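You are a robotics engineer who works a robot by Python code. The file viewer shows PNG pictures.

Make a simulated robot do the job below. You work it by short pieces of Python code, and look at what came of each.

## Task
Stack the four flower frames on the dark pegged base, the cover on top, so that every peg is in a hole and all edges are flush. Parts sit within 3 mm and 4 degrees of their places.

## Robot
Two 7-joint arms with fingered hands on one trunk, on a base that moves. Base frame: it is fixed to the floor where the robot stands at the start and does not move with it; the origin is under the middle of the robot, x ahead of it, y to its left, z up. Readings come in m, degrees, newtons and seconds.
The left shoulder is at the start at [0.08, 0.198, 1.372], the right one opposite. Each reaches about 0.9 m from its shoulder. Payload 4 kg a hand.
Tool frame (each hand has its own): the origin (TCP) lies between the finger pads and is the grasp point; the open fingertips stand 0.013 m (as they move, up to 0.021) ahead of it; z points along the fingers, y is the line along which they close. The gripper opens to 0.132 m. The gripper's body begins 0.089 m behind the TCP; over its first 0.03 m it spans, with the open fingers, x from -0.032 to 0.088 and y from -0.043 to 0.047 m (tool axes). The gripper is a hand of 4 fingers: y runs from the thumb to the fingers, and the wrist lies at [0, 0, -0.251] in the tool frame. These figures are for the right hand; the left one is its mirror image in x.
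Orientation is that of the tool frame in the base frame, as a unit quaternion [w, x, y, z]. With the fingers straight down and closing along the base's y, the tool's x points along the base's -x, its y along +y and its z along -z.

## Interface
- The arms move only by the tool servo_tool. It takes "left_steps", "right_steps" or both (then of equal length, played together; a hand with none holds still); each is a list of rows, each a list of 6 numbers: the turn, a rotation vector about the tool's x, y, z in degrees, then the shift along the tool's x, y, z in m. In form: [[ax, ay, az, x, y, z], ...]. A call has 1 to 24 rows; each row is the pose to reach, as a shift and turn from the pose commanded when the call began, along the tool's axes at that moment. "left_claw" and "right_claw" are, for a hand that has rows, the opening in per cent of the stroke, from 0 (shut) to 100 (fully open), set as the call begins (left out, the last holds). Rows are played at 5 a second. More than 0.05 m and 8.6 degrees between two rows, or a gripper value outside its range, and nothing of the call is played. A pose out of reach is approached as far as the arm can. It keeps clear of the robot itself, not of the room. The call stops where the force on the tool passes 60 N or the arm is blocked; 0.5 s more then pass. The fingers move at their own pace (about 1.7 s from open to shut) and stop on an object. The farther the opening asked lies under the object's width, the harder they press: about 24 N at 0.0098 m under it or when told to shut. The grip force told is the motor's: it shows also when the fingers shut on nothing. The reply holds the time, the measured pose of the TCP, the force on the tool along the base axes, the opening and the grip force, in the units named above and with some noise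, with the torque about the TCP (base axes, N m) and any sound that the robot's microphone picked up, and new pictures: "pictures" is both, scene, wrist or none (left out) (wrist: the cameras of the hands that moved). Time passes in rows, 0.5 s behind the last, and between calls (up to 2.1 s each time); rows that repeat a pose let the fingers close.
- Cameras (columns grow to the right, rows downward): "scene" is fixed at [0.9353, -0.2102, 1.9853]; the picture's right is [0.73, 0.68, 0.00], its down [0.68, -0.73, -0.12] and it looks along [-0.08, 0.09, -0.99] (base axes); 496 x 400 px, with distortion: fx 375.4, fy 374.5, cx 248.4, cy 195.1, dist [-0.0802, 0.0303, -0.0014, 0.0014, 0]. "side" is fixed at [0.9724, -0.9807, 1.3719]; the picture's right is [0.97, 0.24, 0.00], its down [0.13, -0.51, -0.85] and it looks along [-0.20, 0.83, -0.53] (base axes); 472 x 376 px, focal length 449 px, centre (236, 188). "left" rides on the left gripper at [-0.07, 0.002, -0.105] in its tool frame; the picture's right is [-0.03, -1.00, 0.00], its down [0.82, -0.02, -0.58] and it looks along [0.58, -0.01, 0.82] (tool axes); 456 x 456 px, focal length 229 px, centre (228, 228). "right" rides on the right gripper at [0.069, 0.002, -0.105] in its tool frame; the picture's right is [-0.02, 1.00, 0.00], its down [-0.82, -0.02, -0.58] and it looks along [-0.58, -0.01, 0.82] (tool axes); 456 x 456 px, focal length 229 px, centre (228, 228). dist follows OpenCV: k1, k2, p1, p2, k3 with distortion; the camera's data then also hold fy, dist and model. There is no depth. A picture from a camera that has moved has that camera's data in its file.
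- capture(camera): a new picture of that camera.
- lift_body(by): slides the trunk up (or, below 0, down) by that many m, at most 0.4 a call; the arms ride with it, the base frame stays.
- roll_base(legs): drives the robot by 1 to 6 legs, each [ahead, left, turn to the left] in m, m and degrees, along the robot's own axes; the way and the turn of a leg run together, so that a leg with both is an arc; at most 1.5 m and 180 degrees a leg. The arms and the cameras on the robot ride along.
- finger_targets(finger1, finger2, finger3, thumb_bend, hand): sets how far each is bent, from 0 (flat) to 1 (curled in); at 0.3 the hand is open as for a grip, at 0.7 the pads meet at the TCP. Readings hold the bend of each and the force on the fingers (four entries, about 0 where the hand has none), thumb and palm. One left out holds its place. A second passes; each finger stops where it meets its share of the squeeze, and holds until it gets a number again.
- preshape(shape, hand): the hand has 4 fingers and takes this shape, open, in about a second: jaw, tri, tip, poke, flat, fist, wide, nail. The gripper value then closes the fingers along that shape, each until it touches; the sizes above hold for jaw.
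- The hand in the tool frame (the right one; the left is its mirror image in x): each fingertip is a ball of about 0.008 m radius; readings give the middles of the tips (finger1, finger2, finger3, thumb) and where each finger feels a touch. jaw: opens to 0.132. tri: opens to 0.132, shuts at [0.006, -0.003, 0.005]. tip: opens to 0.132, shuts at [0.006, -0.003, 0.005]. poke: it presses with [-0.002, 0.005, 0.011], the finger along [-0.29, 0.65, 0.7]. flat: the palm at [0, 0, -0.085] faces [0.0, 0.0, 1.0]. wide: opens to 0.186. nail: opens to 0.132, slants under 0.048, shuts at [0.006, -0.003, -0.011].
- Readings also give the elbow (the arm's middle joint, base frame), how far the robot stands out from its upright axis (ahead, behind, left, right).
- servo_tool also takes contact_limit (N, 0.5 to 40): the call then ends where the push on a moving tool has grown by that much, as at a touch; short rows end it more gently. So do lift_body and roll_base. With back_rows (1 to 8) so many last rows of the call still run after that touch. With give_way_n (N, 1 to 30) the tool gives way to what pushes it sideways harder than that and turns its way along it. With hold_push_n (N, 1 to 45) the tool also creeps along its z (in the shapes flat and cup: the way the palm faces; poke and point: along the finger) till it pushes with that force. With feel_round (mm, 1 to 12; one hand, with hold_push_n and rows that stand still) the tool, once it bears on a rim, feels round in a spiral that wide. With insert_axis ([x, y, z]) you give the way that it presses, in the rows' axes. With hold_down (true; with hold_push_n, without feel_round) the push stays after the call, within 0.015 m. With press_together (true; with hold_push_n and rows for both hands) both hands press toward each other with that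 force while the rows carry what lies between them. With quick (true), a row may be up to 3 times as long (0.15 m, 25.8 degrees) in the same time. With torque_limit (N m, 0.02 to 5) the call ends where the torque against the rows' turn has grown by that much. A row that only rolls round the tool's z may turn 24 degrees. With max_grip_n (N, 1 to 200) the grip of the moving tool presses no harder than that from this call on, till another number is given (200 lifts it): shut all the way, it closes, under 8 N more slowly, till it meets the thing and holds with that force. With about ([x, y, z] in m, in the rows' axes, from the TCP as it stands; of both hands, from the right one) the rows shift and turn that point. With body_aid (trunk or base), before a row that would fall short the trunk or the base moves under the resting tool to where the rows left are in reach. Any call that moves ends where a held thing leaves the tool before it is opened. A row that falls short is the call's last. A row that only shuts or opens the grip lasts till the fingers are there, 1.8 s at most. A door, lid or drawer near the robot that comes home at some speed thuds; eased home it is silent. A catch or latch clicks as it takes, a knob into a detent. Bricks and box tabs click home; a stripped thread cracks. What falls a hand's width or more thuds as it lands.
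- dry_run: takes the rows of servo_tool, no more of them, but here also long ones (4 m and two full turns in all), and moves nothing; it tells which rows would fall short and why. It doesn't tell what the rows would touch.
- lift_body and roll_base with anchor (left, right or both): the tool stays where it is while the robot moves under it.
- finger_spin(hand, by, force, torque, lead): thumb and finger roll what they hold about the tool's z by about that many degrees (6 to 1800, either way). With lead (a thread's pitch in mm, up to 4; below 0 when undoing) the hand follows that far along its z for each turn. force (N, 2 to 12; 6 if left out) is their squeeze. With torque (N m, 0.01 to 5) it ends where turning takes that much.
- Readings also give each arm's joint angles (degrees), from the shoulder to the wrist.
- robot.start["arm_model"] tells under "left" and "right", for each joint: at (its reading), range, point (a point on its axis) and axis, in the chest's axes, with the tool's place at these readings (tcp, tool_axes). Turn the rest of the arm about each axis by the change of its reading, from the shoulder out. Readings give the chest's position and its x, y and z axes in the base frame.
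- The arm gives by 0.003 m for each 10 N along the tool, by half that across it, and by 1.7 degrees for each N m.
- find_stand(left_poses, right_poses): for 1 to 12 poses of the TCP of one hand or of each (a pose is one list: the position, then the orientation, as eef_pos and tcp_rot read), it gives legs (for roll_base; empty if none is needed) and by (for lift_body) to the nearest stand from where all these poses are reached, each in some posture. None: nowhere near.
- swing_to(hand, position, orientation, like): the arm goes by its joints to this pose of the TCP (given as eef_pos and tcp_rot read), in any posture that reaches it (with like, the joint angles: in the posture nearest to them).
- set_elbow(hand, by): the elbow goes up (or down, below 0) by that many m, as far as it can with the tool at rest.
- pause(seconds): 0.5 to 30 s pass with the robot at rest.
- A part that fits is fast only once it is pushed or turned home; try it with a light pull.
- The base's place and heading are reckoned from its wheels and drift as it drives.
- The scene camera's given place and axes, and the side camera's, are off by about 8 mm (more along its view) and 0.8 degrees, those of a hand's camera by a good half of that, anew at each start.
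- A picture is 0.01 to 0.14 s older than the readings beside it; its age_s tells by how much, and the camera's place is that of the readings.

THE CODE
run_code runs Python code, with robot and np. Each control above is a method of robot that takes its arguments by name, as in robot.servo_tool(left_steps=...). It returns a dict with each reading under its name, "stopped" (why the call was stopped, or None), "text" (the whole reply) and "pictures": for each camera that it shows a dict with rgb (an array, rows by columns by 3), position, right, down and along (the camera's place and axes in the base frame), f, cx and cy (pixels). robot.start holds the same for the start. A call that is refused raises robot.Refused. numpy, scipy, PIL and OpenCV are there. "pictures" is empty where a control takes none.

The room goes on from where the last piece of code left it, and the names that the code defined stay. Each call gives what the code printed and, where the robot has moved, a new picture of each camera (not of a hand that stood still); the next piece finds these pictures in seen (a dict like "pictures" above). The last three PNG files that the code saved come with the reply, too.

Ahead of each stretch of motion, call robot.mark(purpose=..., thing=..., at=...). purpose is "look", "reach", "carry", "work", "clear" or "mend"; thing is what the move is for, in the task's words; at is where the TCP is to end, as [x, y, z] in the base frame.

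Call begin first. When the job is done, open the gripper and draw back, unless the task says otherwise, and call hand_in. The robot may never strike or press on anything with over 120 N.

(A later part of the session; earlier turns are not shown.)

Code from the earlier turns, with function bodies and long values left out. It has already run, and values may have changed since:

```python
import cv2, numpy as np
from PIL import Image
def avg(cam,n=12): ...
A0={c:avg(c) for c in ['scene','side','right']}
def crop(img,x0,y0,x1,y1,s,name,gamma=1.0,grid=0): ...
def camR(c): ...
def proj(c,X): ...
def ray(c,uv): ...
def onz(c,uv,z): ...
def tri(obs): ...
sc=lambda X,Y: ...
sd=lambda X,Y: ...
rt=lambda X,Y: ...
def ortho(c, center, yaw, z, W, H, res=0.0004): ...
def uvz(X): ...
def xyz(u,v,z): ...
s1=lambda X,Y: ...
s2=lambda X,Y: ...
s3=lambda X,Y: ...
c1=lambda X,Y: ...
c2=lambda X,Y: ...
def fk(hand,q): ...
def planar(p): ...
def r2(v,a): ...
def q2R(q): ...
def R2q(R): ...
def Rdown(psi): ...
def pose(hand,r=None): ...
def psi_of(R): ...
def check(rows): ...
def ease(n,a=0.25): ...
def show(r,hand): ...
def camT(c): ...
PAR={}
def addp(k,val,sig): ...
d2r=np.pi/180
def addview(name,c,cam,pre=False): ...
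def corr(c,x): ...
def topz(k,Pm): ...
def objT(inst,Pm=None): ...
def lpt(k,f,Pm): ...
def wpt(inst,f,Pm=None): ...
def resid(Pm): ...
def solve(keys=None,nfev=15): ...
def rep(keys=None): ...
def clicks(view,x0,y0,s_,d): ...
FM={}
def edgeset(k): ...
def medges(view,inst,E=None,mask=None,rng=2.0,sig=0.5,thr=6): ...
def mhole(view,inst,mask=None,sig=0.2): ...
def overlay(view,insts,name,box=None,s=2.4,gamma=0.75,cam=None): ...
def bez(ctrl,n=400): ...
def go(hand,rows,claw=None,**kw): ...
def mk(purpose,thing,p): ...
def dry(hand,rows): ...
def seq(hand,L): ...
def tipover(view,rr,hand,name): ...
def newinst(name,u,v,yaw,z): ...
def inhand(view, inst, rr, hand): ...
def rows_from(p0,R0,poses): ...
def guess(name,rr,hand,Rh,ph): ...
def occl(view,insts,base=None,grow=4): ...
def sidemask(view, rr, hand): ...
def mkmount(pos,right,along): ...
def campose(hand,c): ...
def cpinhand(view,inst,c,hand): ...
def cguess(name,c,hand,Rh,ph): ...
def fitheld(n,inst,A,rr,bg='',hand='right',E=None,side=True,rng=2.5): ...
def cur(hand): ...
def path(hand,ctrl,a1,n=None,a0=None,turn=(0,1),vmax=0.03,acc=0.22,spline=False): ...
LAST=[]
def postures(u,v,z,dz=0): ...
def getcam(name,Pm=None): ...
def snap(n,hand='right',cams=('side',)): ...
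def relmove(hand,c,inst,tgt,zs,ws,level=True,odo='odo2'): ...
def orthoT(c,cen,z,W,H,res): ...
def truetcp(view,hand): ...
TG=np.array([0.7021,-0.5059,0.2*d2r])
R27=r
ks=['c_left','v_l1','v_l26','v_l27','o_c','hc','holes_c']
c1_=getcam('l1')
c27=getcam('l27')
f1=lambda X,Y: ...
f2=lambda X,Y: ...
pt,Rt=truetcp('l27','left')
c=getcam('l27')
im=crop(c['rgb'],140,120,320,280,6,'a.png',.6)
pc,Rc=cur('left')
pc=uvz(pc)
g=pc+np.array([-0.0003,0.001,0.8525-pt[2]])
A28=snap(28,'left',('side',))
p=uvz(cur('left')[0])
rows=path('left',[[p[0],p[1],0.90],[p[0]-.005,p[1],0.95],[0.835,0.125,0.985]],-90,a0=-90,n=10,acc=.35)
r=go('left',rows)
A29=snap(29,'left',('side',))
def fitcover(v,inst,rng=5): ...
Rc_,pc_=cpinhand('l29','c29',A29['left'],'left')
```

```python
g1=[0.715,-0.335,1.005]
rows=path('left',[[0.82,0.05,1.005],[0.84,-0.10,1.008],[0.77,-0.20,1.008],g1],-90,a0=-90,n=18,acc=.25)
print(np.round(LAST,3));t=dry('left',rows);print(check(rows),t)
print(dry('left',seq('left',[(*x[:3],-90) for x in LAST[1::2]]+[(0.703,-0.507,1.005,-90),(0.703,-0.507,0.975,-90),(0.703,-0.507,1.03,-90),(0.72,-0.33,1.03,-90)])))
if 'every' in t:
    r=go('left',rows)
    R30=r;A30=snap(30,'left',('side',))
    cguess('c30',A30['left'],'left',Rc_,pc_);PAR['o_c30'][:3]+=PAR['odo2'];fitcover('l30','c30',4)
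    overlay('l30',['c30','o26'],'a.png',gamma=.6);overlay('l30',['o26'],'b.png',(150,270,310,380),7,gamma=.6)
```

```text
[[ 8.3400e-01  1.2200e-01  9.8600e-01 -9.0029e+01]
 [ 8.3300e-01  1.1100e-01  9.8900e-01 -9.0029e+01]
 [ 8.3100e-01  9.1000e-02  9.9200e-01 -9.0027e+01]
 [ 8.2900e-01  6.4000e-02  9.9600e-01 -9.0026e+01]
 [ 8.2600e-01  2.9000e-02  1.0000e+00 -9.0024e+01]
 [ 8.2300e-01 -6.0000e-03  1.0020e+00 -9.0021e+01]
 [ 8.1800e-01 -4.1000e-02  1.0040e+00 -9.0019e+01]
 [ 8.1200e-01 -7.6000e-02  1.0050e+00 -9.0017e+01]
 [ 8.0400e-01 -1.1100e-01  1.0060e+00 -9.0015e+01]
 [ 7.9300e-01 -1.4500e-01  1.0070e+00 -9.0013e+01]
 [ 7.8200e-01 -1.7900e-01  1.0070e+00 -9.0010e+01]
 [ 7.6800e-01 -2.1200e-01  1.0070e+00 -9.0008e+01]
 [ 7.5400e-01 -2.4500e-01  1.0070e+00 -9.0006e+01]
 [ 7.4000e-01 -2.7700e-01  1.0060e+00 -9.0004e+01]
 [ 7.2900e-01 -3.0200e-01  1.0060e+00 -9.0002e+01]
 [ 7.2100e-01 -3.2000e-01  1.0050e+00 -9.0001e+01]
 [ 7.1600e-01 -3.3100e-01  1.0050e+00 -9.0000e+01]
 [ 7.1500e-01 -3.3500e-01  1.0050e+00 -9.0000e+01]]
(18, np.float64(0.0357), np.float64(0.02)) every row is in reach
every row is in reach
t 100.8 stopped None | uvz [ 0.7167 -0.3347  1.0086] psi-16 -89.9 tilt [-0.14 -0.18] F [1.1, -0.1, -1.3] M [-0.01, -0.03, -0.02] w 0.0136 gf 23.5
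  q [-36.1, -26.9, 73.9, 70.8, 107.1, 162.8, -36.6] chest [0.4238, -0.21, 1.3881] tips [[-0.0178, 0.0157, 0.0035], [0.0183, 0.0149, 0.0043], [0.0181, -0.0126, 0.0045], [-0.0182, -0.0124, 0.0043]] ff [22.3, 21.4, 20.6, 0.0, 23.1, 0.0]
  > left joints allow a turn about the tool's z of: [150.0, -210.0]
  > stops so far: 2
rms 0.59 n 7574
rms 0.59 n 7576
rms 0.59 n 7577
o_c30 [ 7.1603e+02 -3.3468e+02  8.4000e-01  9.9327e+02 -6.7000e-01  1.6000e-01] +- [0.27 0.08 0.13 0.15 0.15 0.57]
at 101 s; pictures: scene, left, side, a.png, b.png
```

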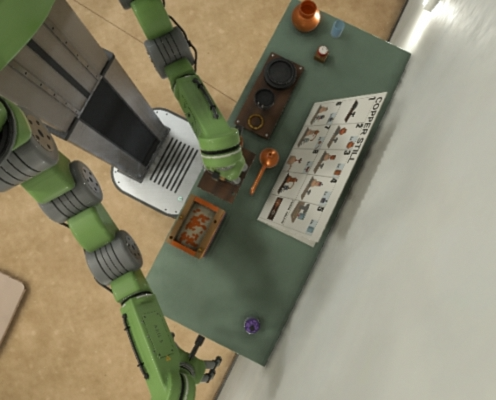

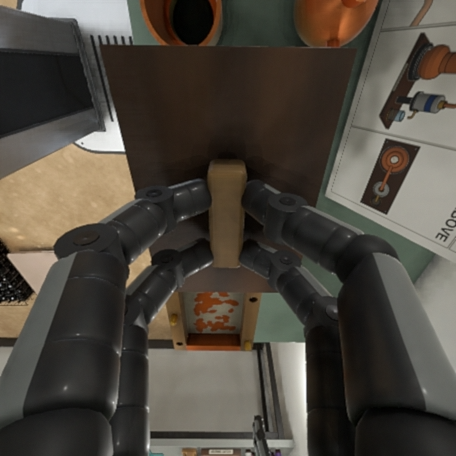

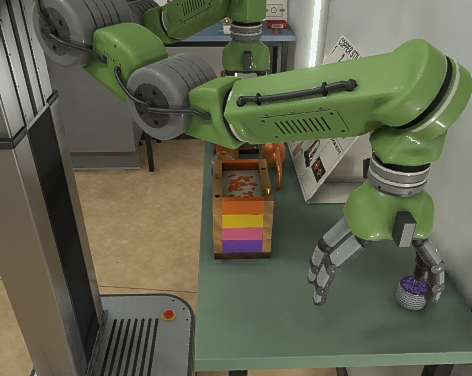

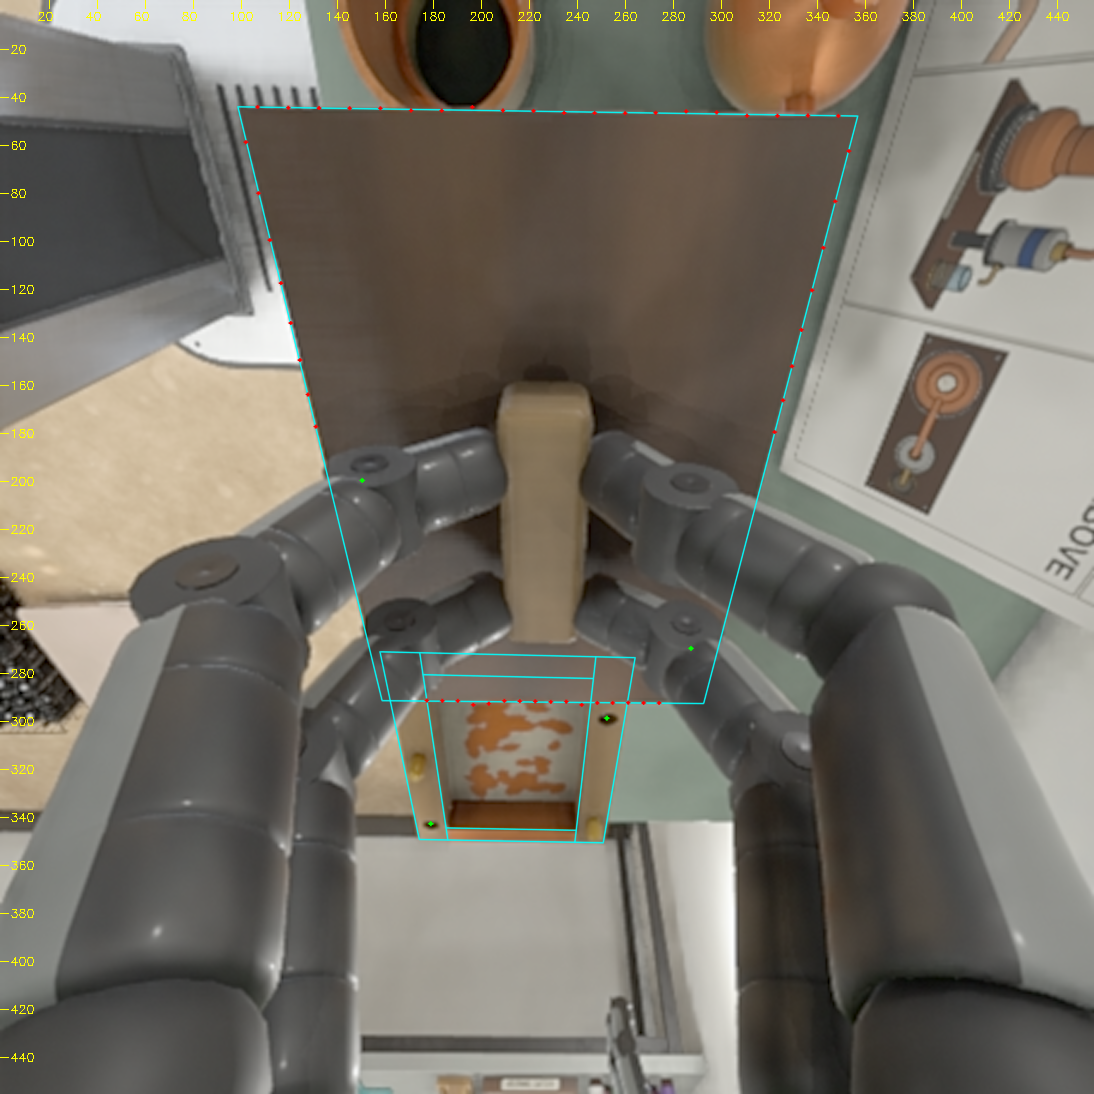

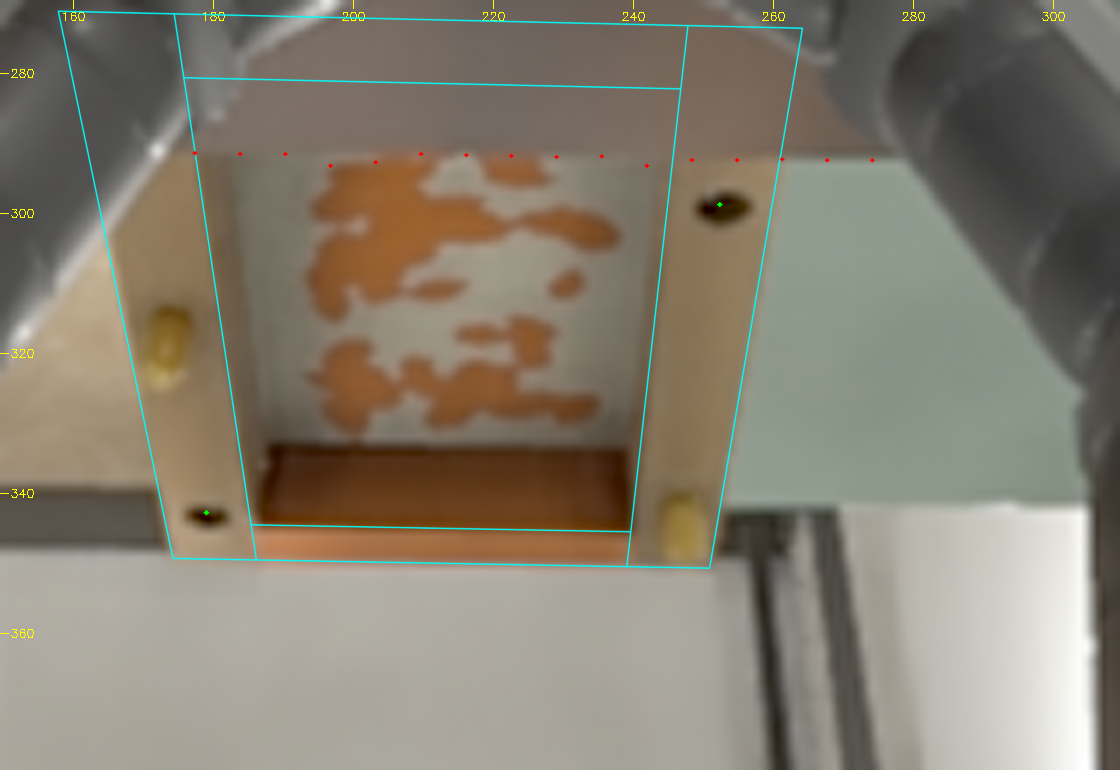

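```python
m=occl('l30',['c30'],FM['lh'],grow=3);medges('l30','o26',mask=m);mhole('l30','o26',m)
solve(['v_l30','o_c30']);rep(['v_l30','o_c30'])
TG=np.array([0.70255,-0.5068,-0.1*d2r])
s_=ease(10,.35);zt0=PAR['o_c30'][3]
rows=relmove('left',A30['left'],'c30',TG,zt0+(0.986-zt0)*s_**3,s_);t=dry('left',rows);print(check(rows),t)
if 'every' in t:
    r=go('left',rows)
    Rc_,pc_=cpinhand('l30','c30',A30['left'],'left')
    R31=r;A31=snap(31,'left',('side',))
    cguess('c31',A31['left'],'left',Rc_,pc_);PAR['o_c31'][:3]+=PAR['odo2'];fitcover('l31','c31',4)
    overlay('l31',['c31','o26'],'a.png',gamma=.6);overlay('side31',['c31','o26'],'b.png',(195,130,295,230),10,gamma=.6)
```

```text
rms 0.59 n 7650
v_l30 [-0.21 -0.39  0.03  0.03 -0.03  0.01] +- [0.35 0.36 0.41 0.07 0.07 0.08]
o_c30 [ 7.1574e+02 -3.3432e+02  8.1000e-01  9.9297e+02 -6.3000e-01  1.7000e-01] +- [0.35 0.37 0.15 0.35 0.17 0.57]
corr mm [ -13.19 -172.48] deg [ 0.63 -0.17 -0.91] top z 0.993
(10, np.float64(0.0267), np.float64(0.17)) every row is in reach
t 103.3 stopped None | uvz [ 0.7022 -0.5088  1.0006] psi-16 -90.89 tilt [0.1 0.5] F [-0.3, -0.5, -1.8] M [0.01, -0.01, 0.01] w 0.0135 gf 24.3
  q [-54.8, 6.7, 50.2, 56.8, 117.1, 150.6, -8.3] chest [0.4242, -0.2105, 1.3917] tips [[-0.0178, 0.0157, 0.0035], [0.0183, 0.0149, 0.0043], [0.0177, -0.0133, 0.0041], [-0.0182, -0.0124, 0.0043]] ff [22.3, 21.0, 20.0, 0.1, 23.2, 0.0]
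  > left joints allow a turn about the tool's z of: [180.0, -190.0]
  > stops so far: 2
rms 0.59 n 7702
rms 0.59 n 7702
rms 0.59 n 7702
o_c31 [ 7.0216e+02 -5.0829e+02  3.0000e-02  9.8421e+02  2.9000e-01  1.6000e-01] +- [0.26 0.08 0.13 0.15 0.15 0.56]
at 103 s; pictures: scene, left, side, a.png, b.png
```

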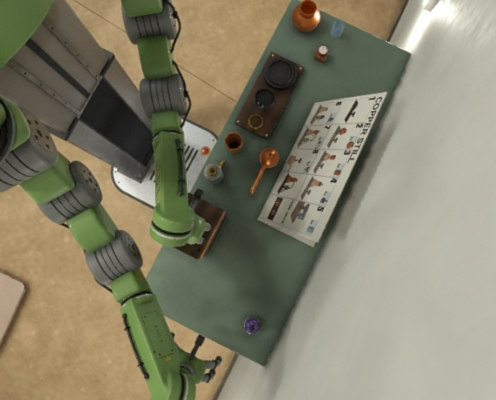

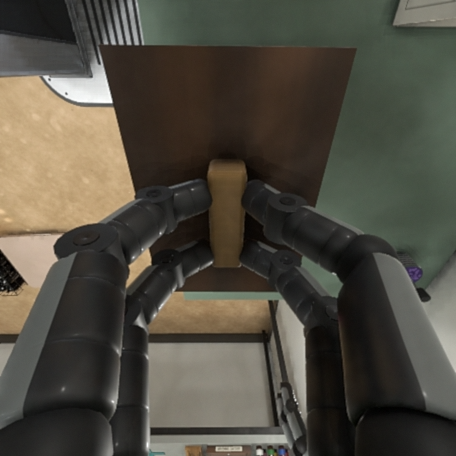

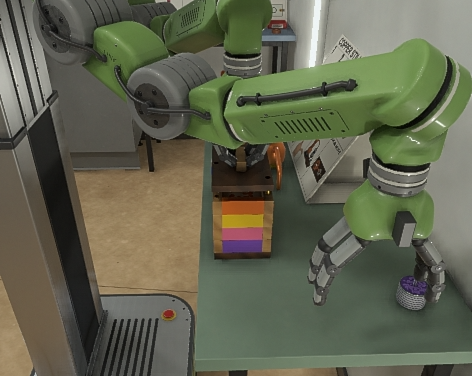

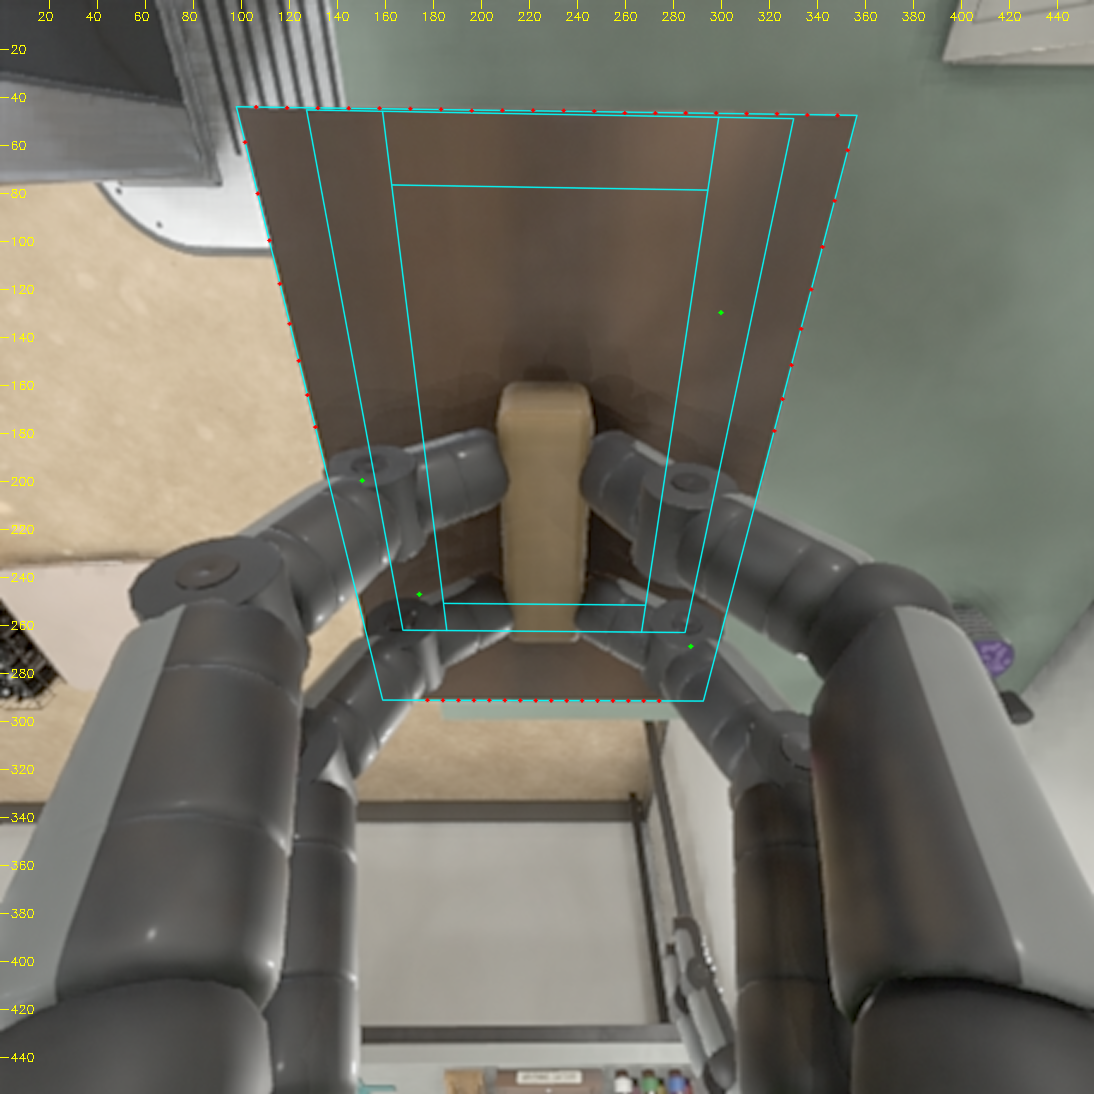

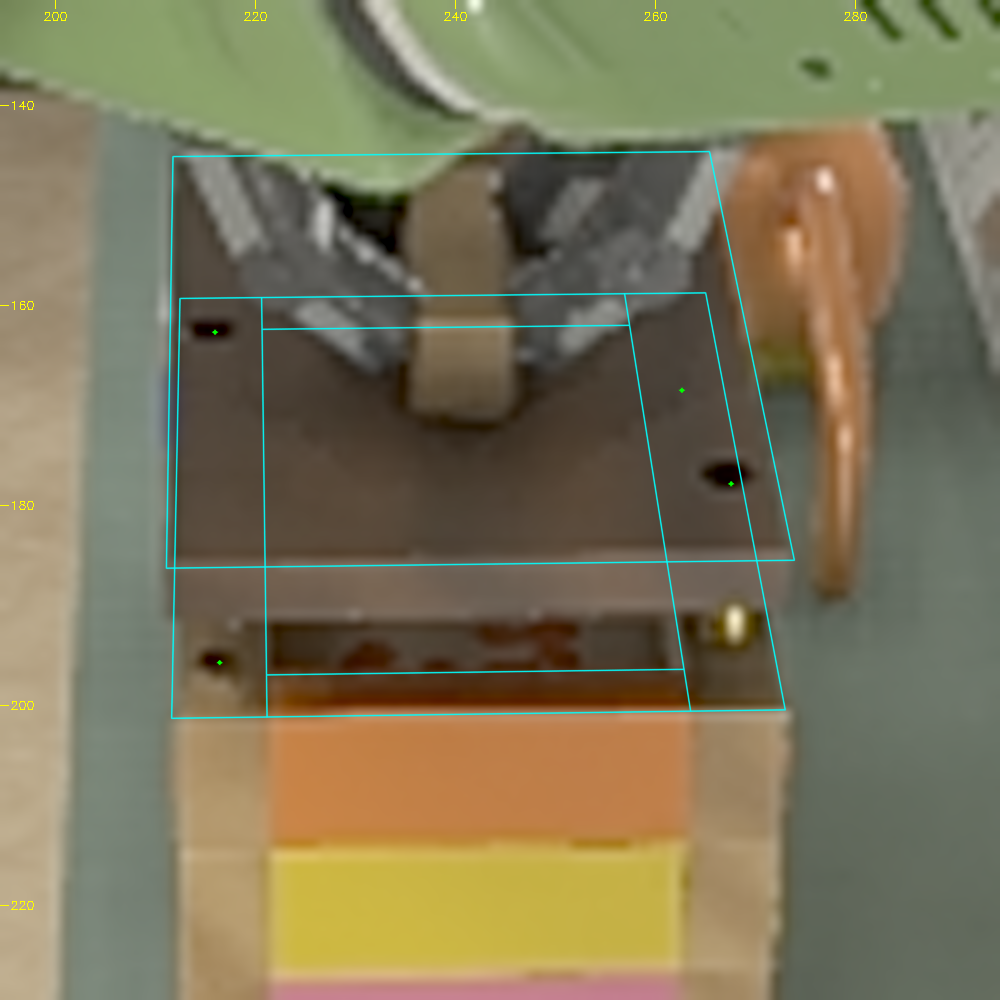

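```python
sm=np.zeros((376,472),np.uint8);sm[:160]=1
medges('side31','c31',E=[('c2','c3'),('c3','c4'),('d3','d4')],mask=sm,rng=1.5,thr=4)
clicks('side31',195,130,10,{'c31_h1':(211,329),'c31_h2':(727,474)})
solve(['v_l31','o_c31']);rep(['v_l31','o_c31'])
zs=PAR['o_c31'][3]-np.array([.002,.005,.008,.011,.014,.017,.019,.021,.0225,.024,.0255])
rows=relmove('left',A31['left'],'c31',TG,zs,[.6,1]+[1]*9)
r=go('left',rows,contact_limit=8)
R32=r;A32=snap(32,'left',('side',))
cguess('c32',A32['left'],'left',Rc_,pc_);PAR['o_c32'][:3]+=PAR['odo2'];fitcover('l32','c32',4)
overlay('side32',['c32'],'b.png',(190,130,300,270),8,gamma=.6)
```

```text
rms 0.59 n 7733
v_l31 [-0.37  0.01 -0.83 -0.03 -0.03 -0.  ] +- [0.34 0.49 0.27 0.1  0.09 0.1 ]
o_c31 [ 7.0149e+02 -5.0785e+02 -1.0000e-02  9.8500e+02  1.7000e-01 -3.1000e-01] +- [0.27 0.5  0.15 0.34 0.17 0.36]
corr mm [1.06 1.05] deg [-0.17  0.31 -0.09] top z 0.985
t 106.1 stopped stopped in row 11 (left hand): the force on the tool changed by as much as was asked; the commanded pose now lies on the row's line, as far along as the tool got | uvz [ 0.7039 -0.5077  0.9794] psi-16 -90.73 tilt [-0.27  0.21] F [0.8, 0.9, 0.2] M [0.01, -0.05, 0.0] w 0.0139 gf 23.8
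  q [-54.3, 7.6, 45.3, 59.0, 121.0, 146.6, -5.3] chest [0.4246, -0.2106, 1.3916] tips [[-0.0178, 0.0157, 0.0035], [0.0183, 0.0149, 0.0043], [0.0177, -0.0133, 0.0041], [-0.0194, -0.0119, 0.0042]] ff [23.2, 21.4, 20.8, 0.1, 24.4, 0.0]
  > left joints allow a turn about the tool's z of: [180.0, -190.0]
  > stops so far: 2
  > stopped in row 11 (left hand): the force on the tool changed by as much as was asked; the commanded pose now lies on the row's line, as far along as the tool got
rms 0.58 n 7784
rms 0.58 n 7785
rms 0.58 n 7785
o_c32 [ 7.0421e+02 -5.0741e+02  2.5000e-01  9.6543e+02  5.0000e-02  4.5000e-01] +- [0.26 0.08 0.13 0.15 0.15 0.56]
at 106 s; pictures: scene, left, side, b.png
```

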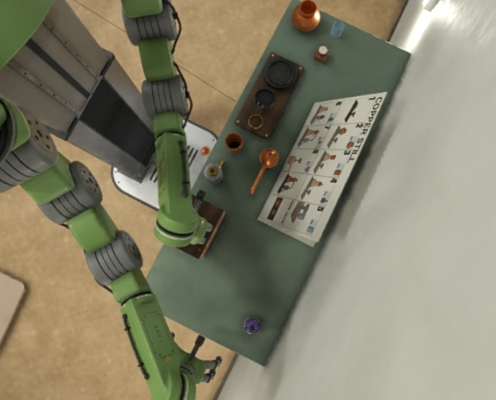

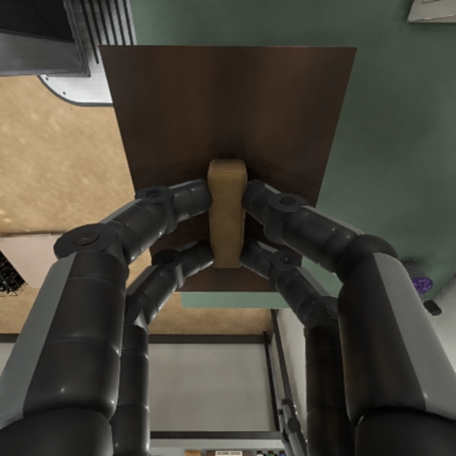

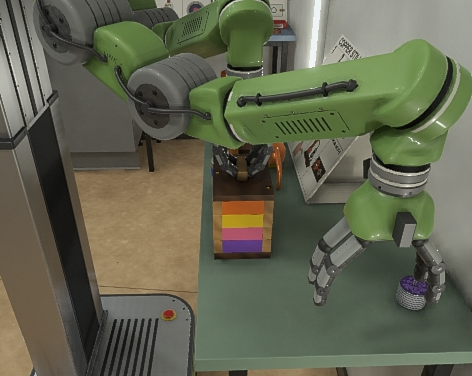

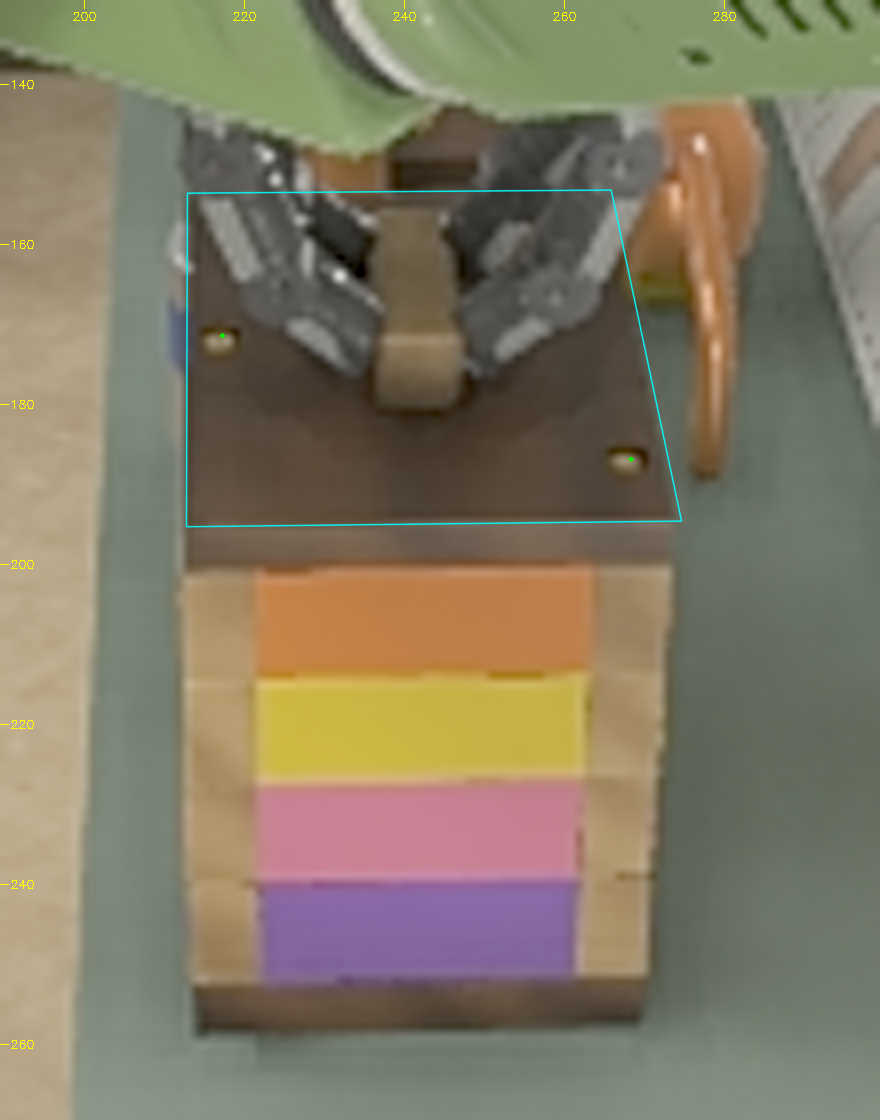

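```python
ge=[0.78,-0.25,1.035]
mk('clear','cover',ge)
r=go('left',[[0]*6],claw=36)
R33=r;A33=snap(33,'left',('side',))
p=uvz(cur('left')[0])
rows=path('left',[[p[0],p[1],1.035],[p[0],p[1],1.04],[p[0]+.01,p[1]+.03,1.04],[0.76,-0.35,1.038],ge],-90,a0=-90,n=14,acc=.3)
print(np.round(LAST,3));t=dry('left',rows);print(check(rows),t)
if 'every' in t:
    r=go('left',rows,claw=100)
    R34=r;A34=snap(34,'left',('side','scene'))
    crop(A34['side']['rgb'],190,130,300,270,8,'a.png',.65)
    crop(A34['scene']['rgb'],150,180,250,280,9,'b.png',.65)
    crop(A34['left']['rgb'],100,220,300,400,5,'c.png',.65)
```

```text
t 107.4 stopped None | uvz [ 0.7034 -0.5077  0.9789] psi-16 -90.73 tilt [-0.27  0.21] F [0.0, 0.5, -0.9] M [-0.01, 0.01, 0.02] w 0.0482 gf 0.0
  q [-54.3, 7.6, 45.3, 58.9, 121.0, 146.6, -5.3] chest [0.4241, -0.2105, 1.3917] tips [[-0.0181, 0.0322, 0.005], [0.0181, 0.0321, 0.0055], [0.0177, -0.0316, 0.0049], [-0.019, -0.0319, 0.0047]] ff [0.1, 0.0, 0.0, 0.0, 0.0, 0.0]
  > left joints allow a turn about the tool's z of: [180.0, -190.0]
  > stops so far: 2
[[  0.703  -0.506   0.983 -90.723]
 [  0.703  -0.506   0.995 -90.696]
 [  0.703  -0.505   1.014 -90.651]
 [  0.709  -0.489   1.032 -90.589]
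 [  0.719  -0.46    1.037 -90.515]
 [  0.729  -0.43    1.038 -90.44 ]
 [  0.739  -0.4     1.038 -90.366]
 [  0.748  -0.369   1.038 -90.291]
 [  0.757  -0.339   1.037 -90.216]
 [  0.766  -0.309   1.037 -90.142]
 [  0.773  -0.283   1.036 -90.08 ]
 [  0.777  -0.265   1.035 -90.035]
 [  0.779  -0.254   1.035 -90.009]
 [  0.78   -0.25    1.035 -90.   ]]
(14, np.float64(0.0317), np.float64(0.09)) every row is in reach
t 110.6 stopped None | uvz [ 0.7826 -0.25    1.038 ] psi-16 -90.31 tilt [-0.09  0.07] F [-0.3, -0.5, -1.1] M [0.0, -0.04, 0.01] w 0.1311 gf 0.1
  q [-20.1, -28.3, 88.6, 54.5, 115.3, 153.3, -44.6] chest [0.4223, -0.209, 1.3939] tips [[-0.0178, 0.075, 0.0048], [0.018, 0.0732, 0.0054], [0.0178, -0.0748, 0.0059], [-0.0202, -0.0742, 0.0045]] ff [0.1, 0.0, 0.0, 0.0, 0.0, 0.1]
  > left joints allow a turn about the tool's z of: [130.0, -220.0]
  > stops so far: 2
at 111 s; pictures: scene, left, side, a.png, b.png, c.png
```

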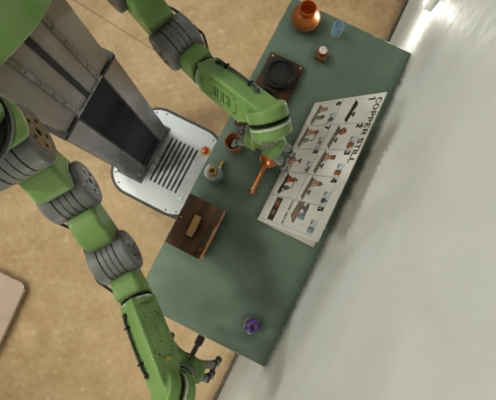

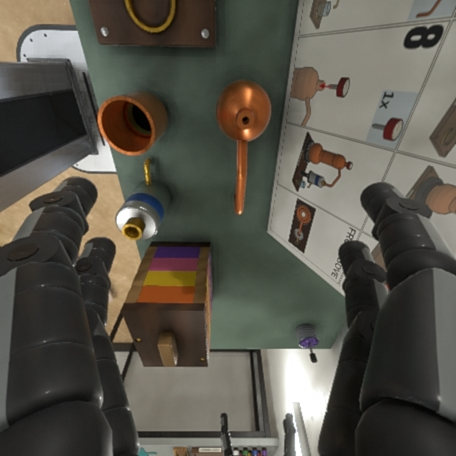

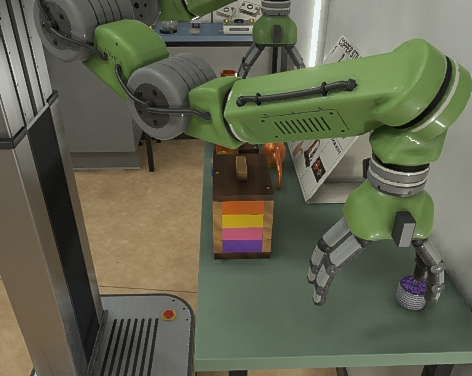

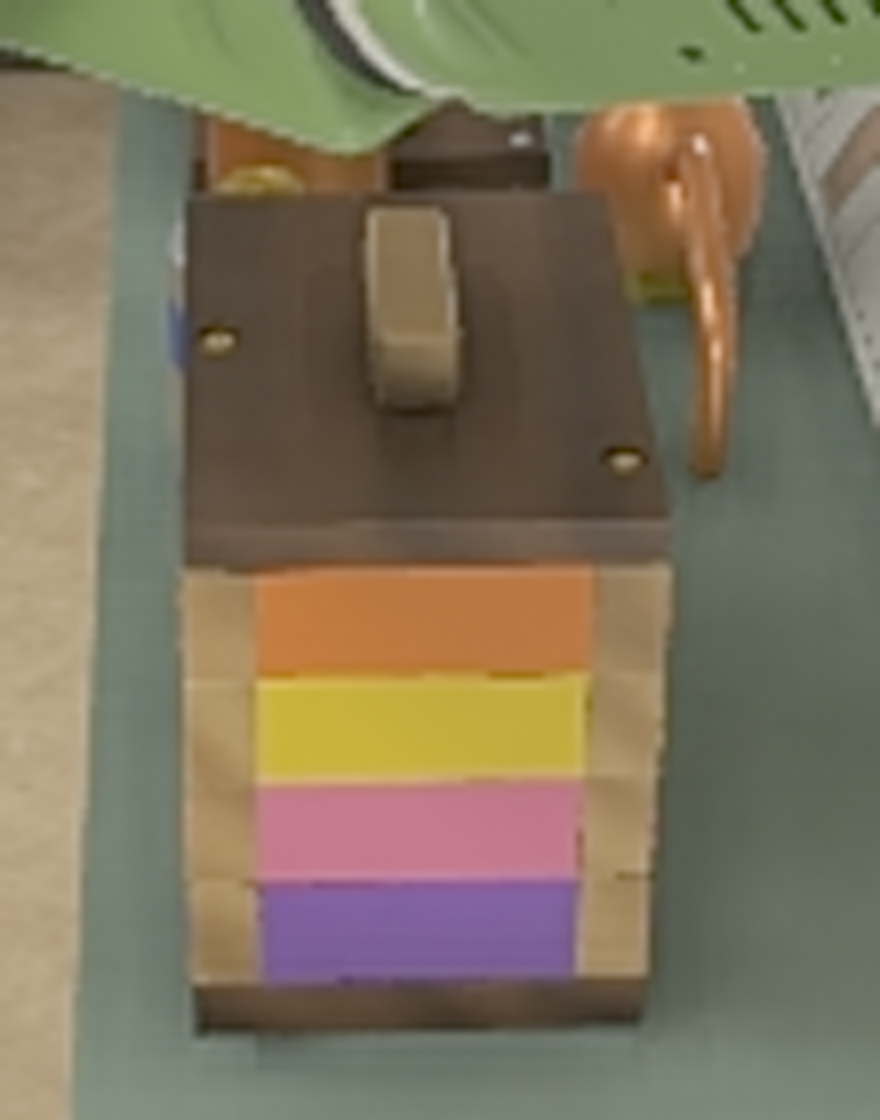

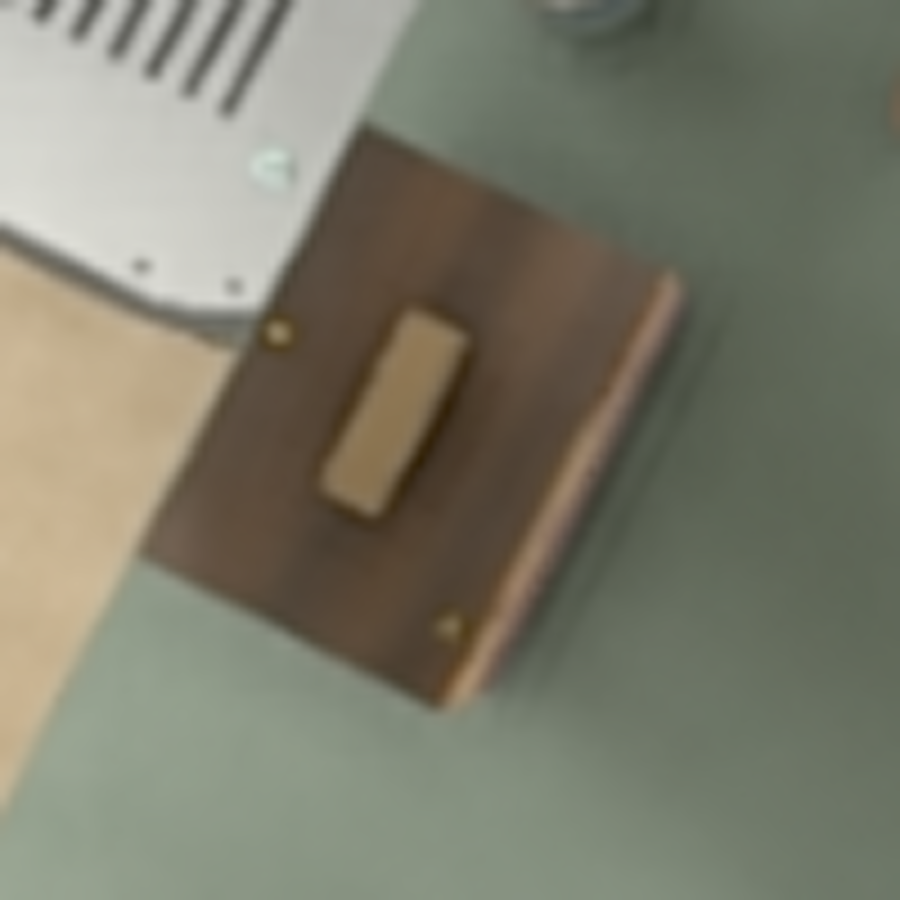

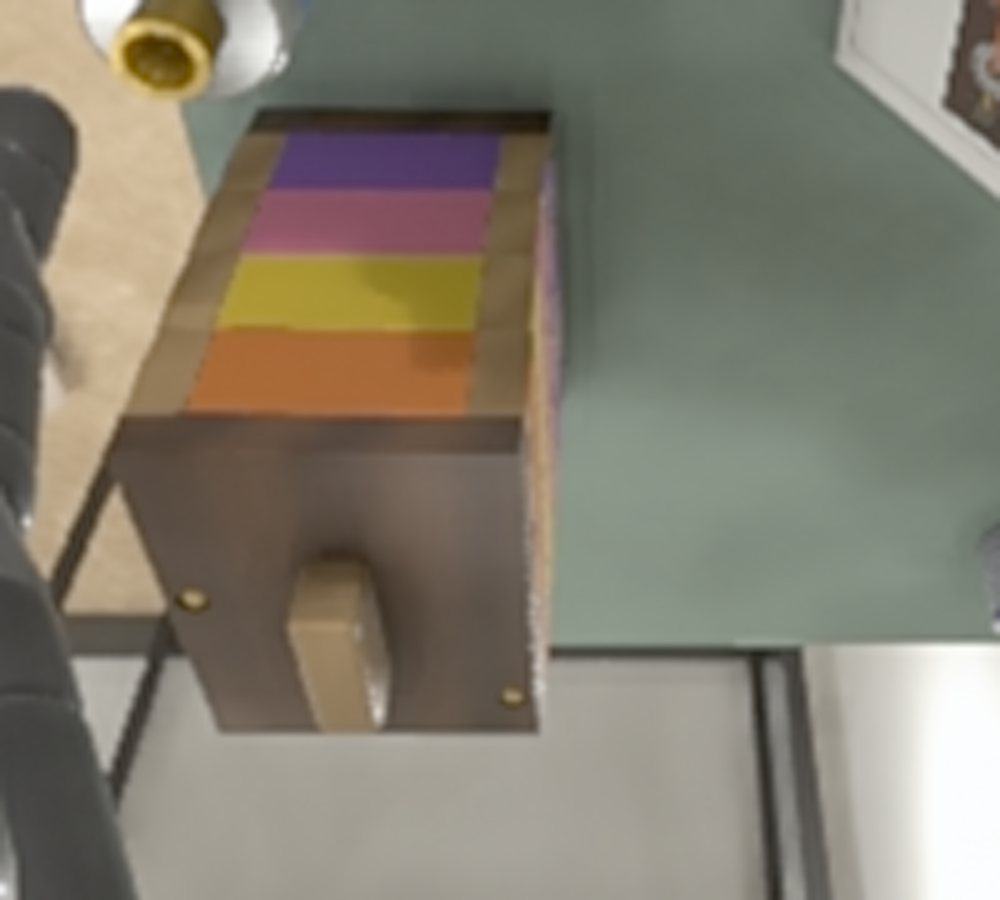

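```python
newinst('c34',.7028,-.507,0,.965)
clicks('side34',190,130,8,{'c34_h1':(218,340),'c34_h2':(624,459)})
clicks('scene34',150,180,9,{'c34_h1':(279,332),'c34_h2':(449,627)})
clicks('l34',100,220,5,{'c34_h1':(194,599),'c34_h2':(513,696),'c34_c2':(522,454),'c34_c3':(538,734),'c34_c4':(219,731)})
solve(['o_c34','v_l34'])
medges('scene34','c34',rng=1.25,sig=.4);medges('side34','c34',rng=1.25,thr=4)
solve(['o_c34','v_l34']);rep(['o_b','o_v8','o_p12','o_y21','o_o26','o_c34'])
a=np.hstack([A0['scene']['rgb'][:,130:420],A34['scene']['rgb'][:,130:420]])
crop(a,0,0,580,400,2,'a.png',.8);
```

```text
rms 0.58 n 7803
rms 0.58 n 7877
o_b [ 7.0259e+02 -5.0686e+02  5.0000e-02] +- [0.41 0.42 0.17]
o_v8 [ 7.0266e+02 -5.0638e+02  1.7995e+02  8.6870e+02 -2.0000e-01  4.5000e-01] +- [0.14 0.17 0.06 0.16 0.09 0.19]
o_p12 [ 7.0302e+02 -5.0540e+02 -0.0000e+00  8.9693e+02 -1.4000e-01 -1.2000e-01] +- [0.18 0.18 0.1  0.24 0.15 0.16]
o_y21 [ 7.0181e+02 -5.0569e+02 -1.7960e+02  9.2427e+02 -1.6000e-01  2.3000e-01] +- [0.22 0.44 0.1  0.32 0.11 0.19]
o_o26 [ 7.0255e+02 -5.0683e+02  1.7984e+02  9.5292e+02  1.4000e-01 -5.0000e-02] +- [0.22 0.47 0.1  0.32 0.11 0.18]
o_c34 [ 7.0328e+02 -5.0587e+02 -1.1000e-01  9.6452e+02  6.0000e-02  7.0000e-02] +- [0.2  0.3  0.2  0.32 0.22 0.29]
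at 111 s; pictures: a.png
```

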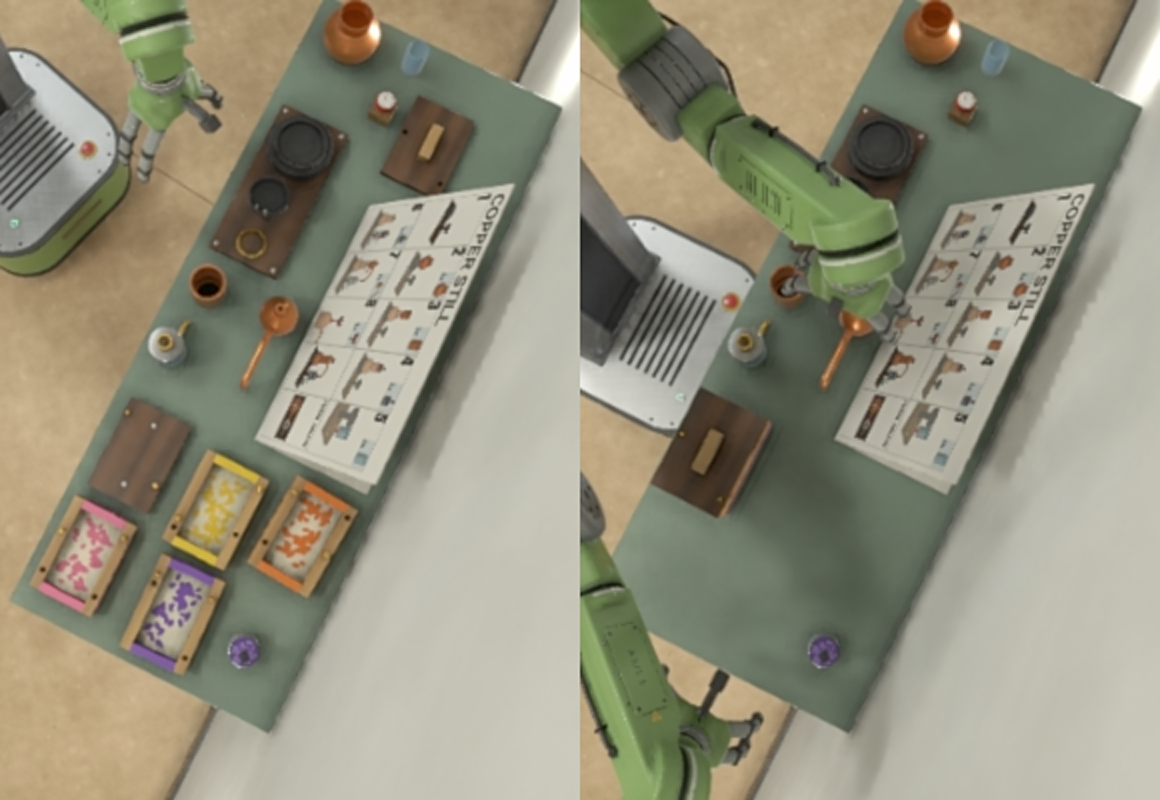

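Request:
hand_in()

```text
Handed in.
```

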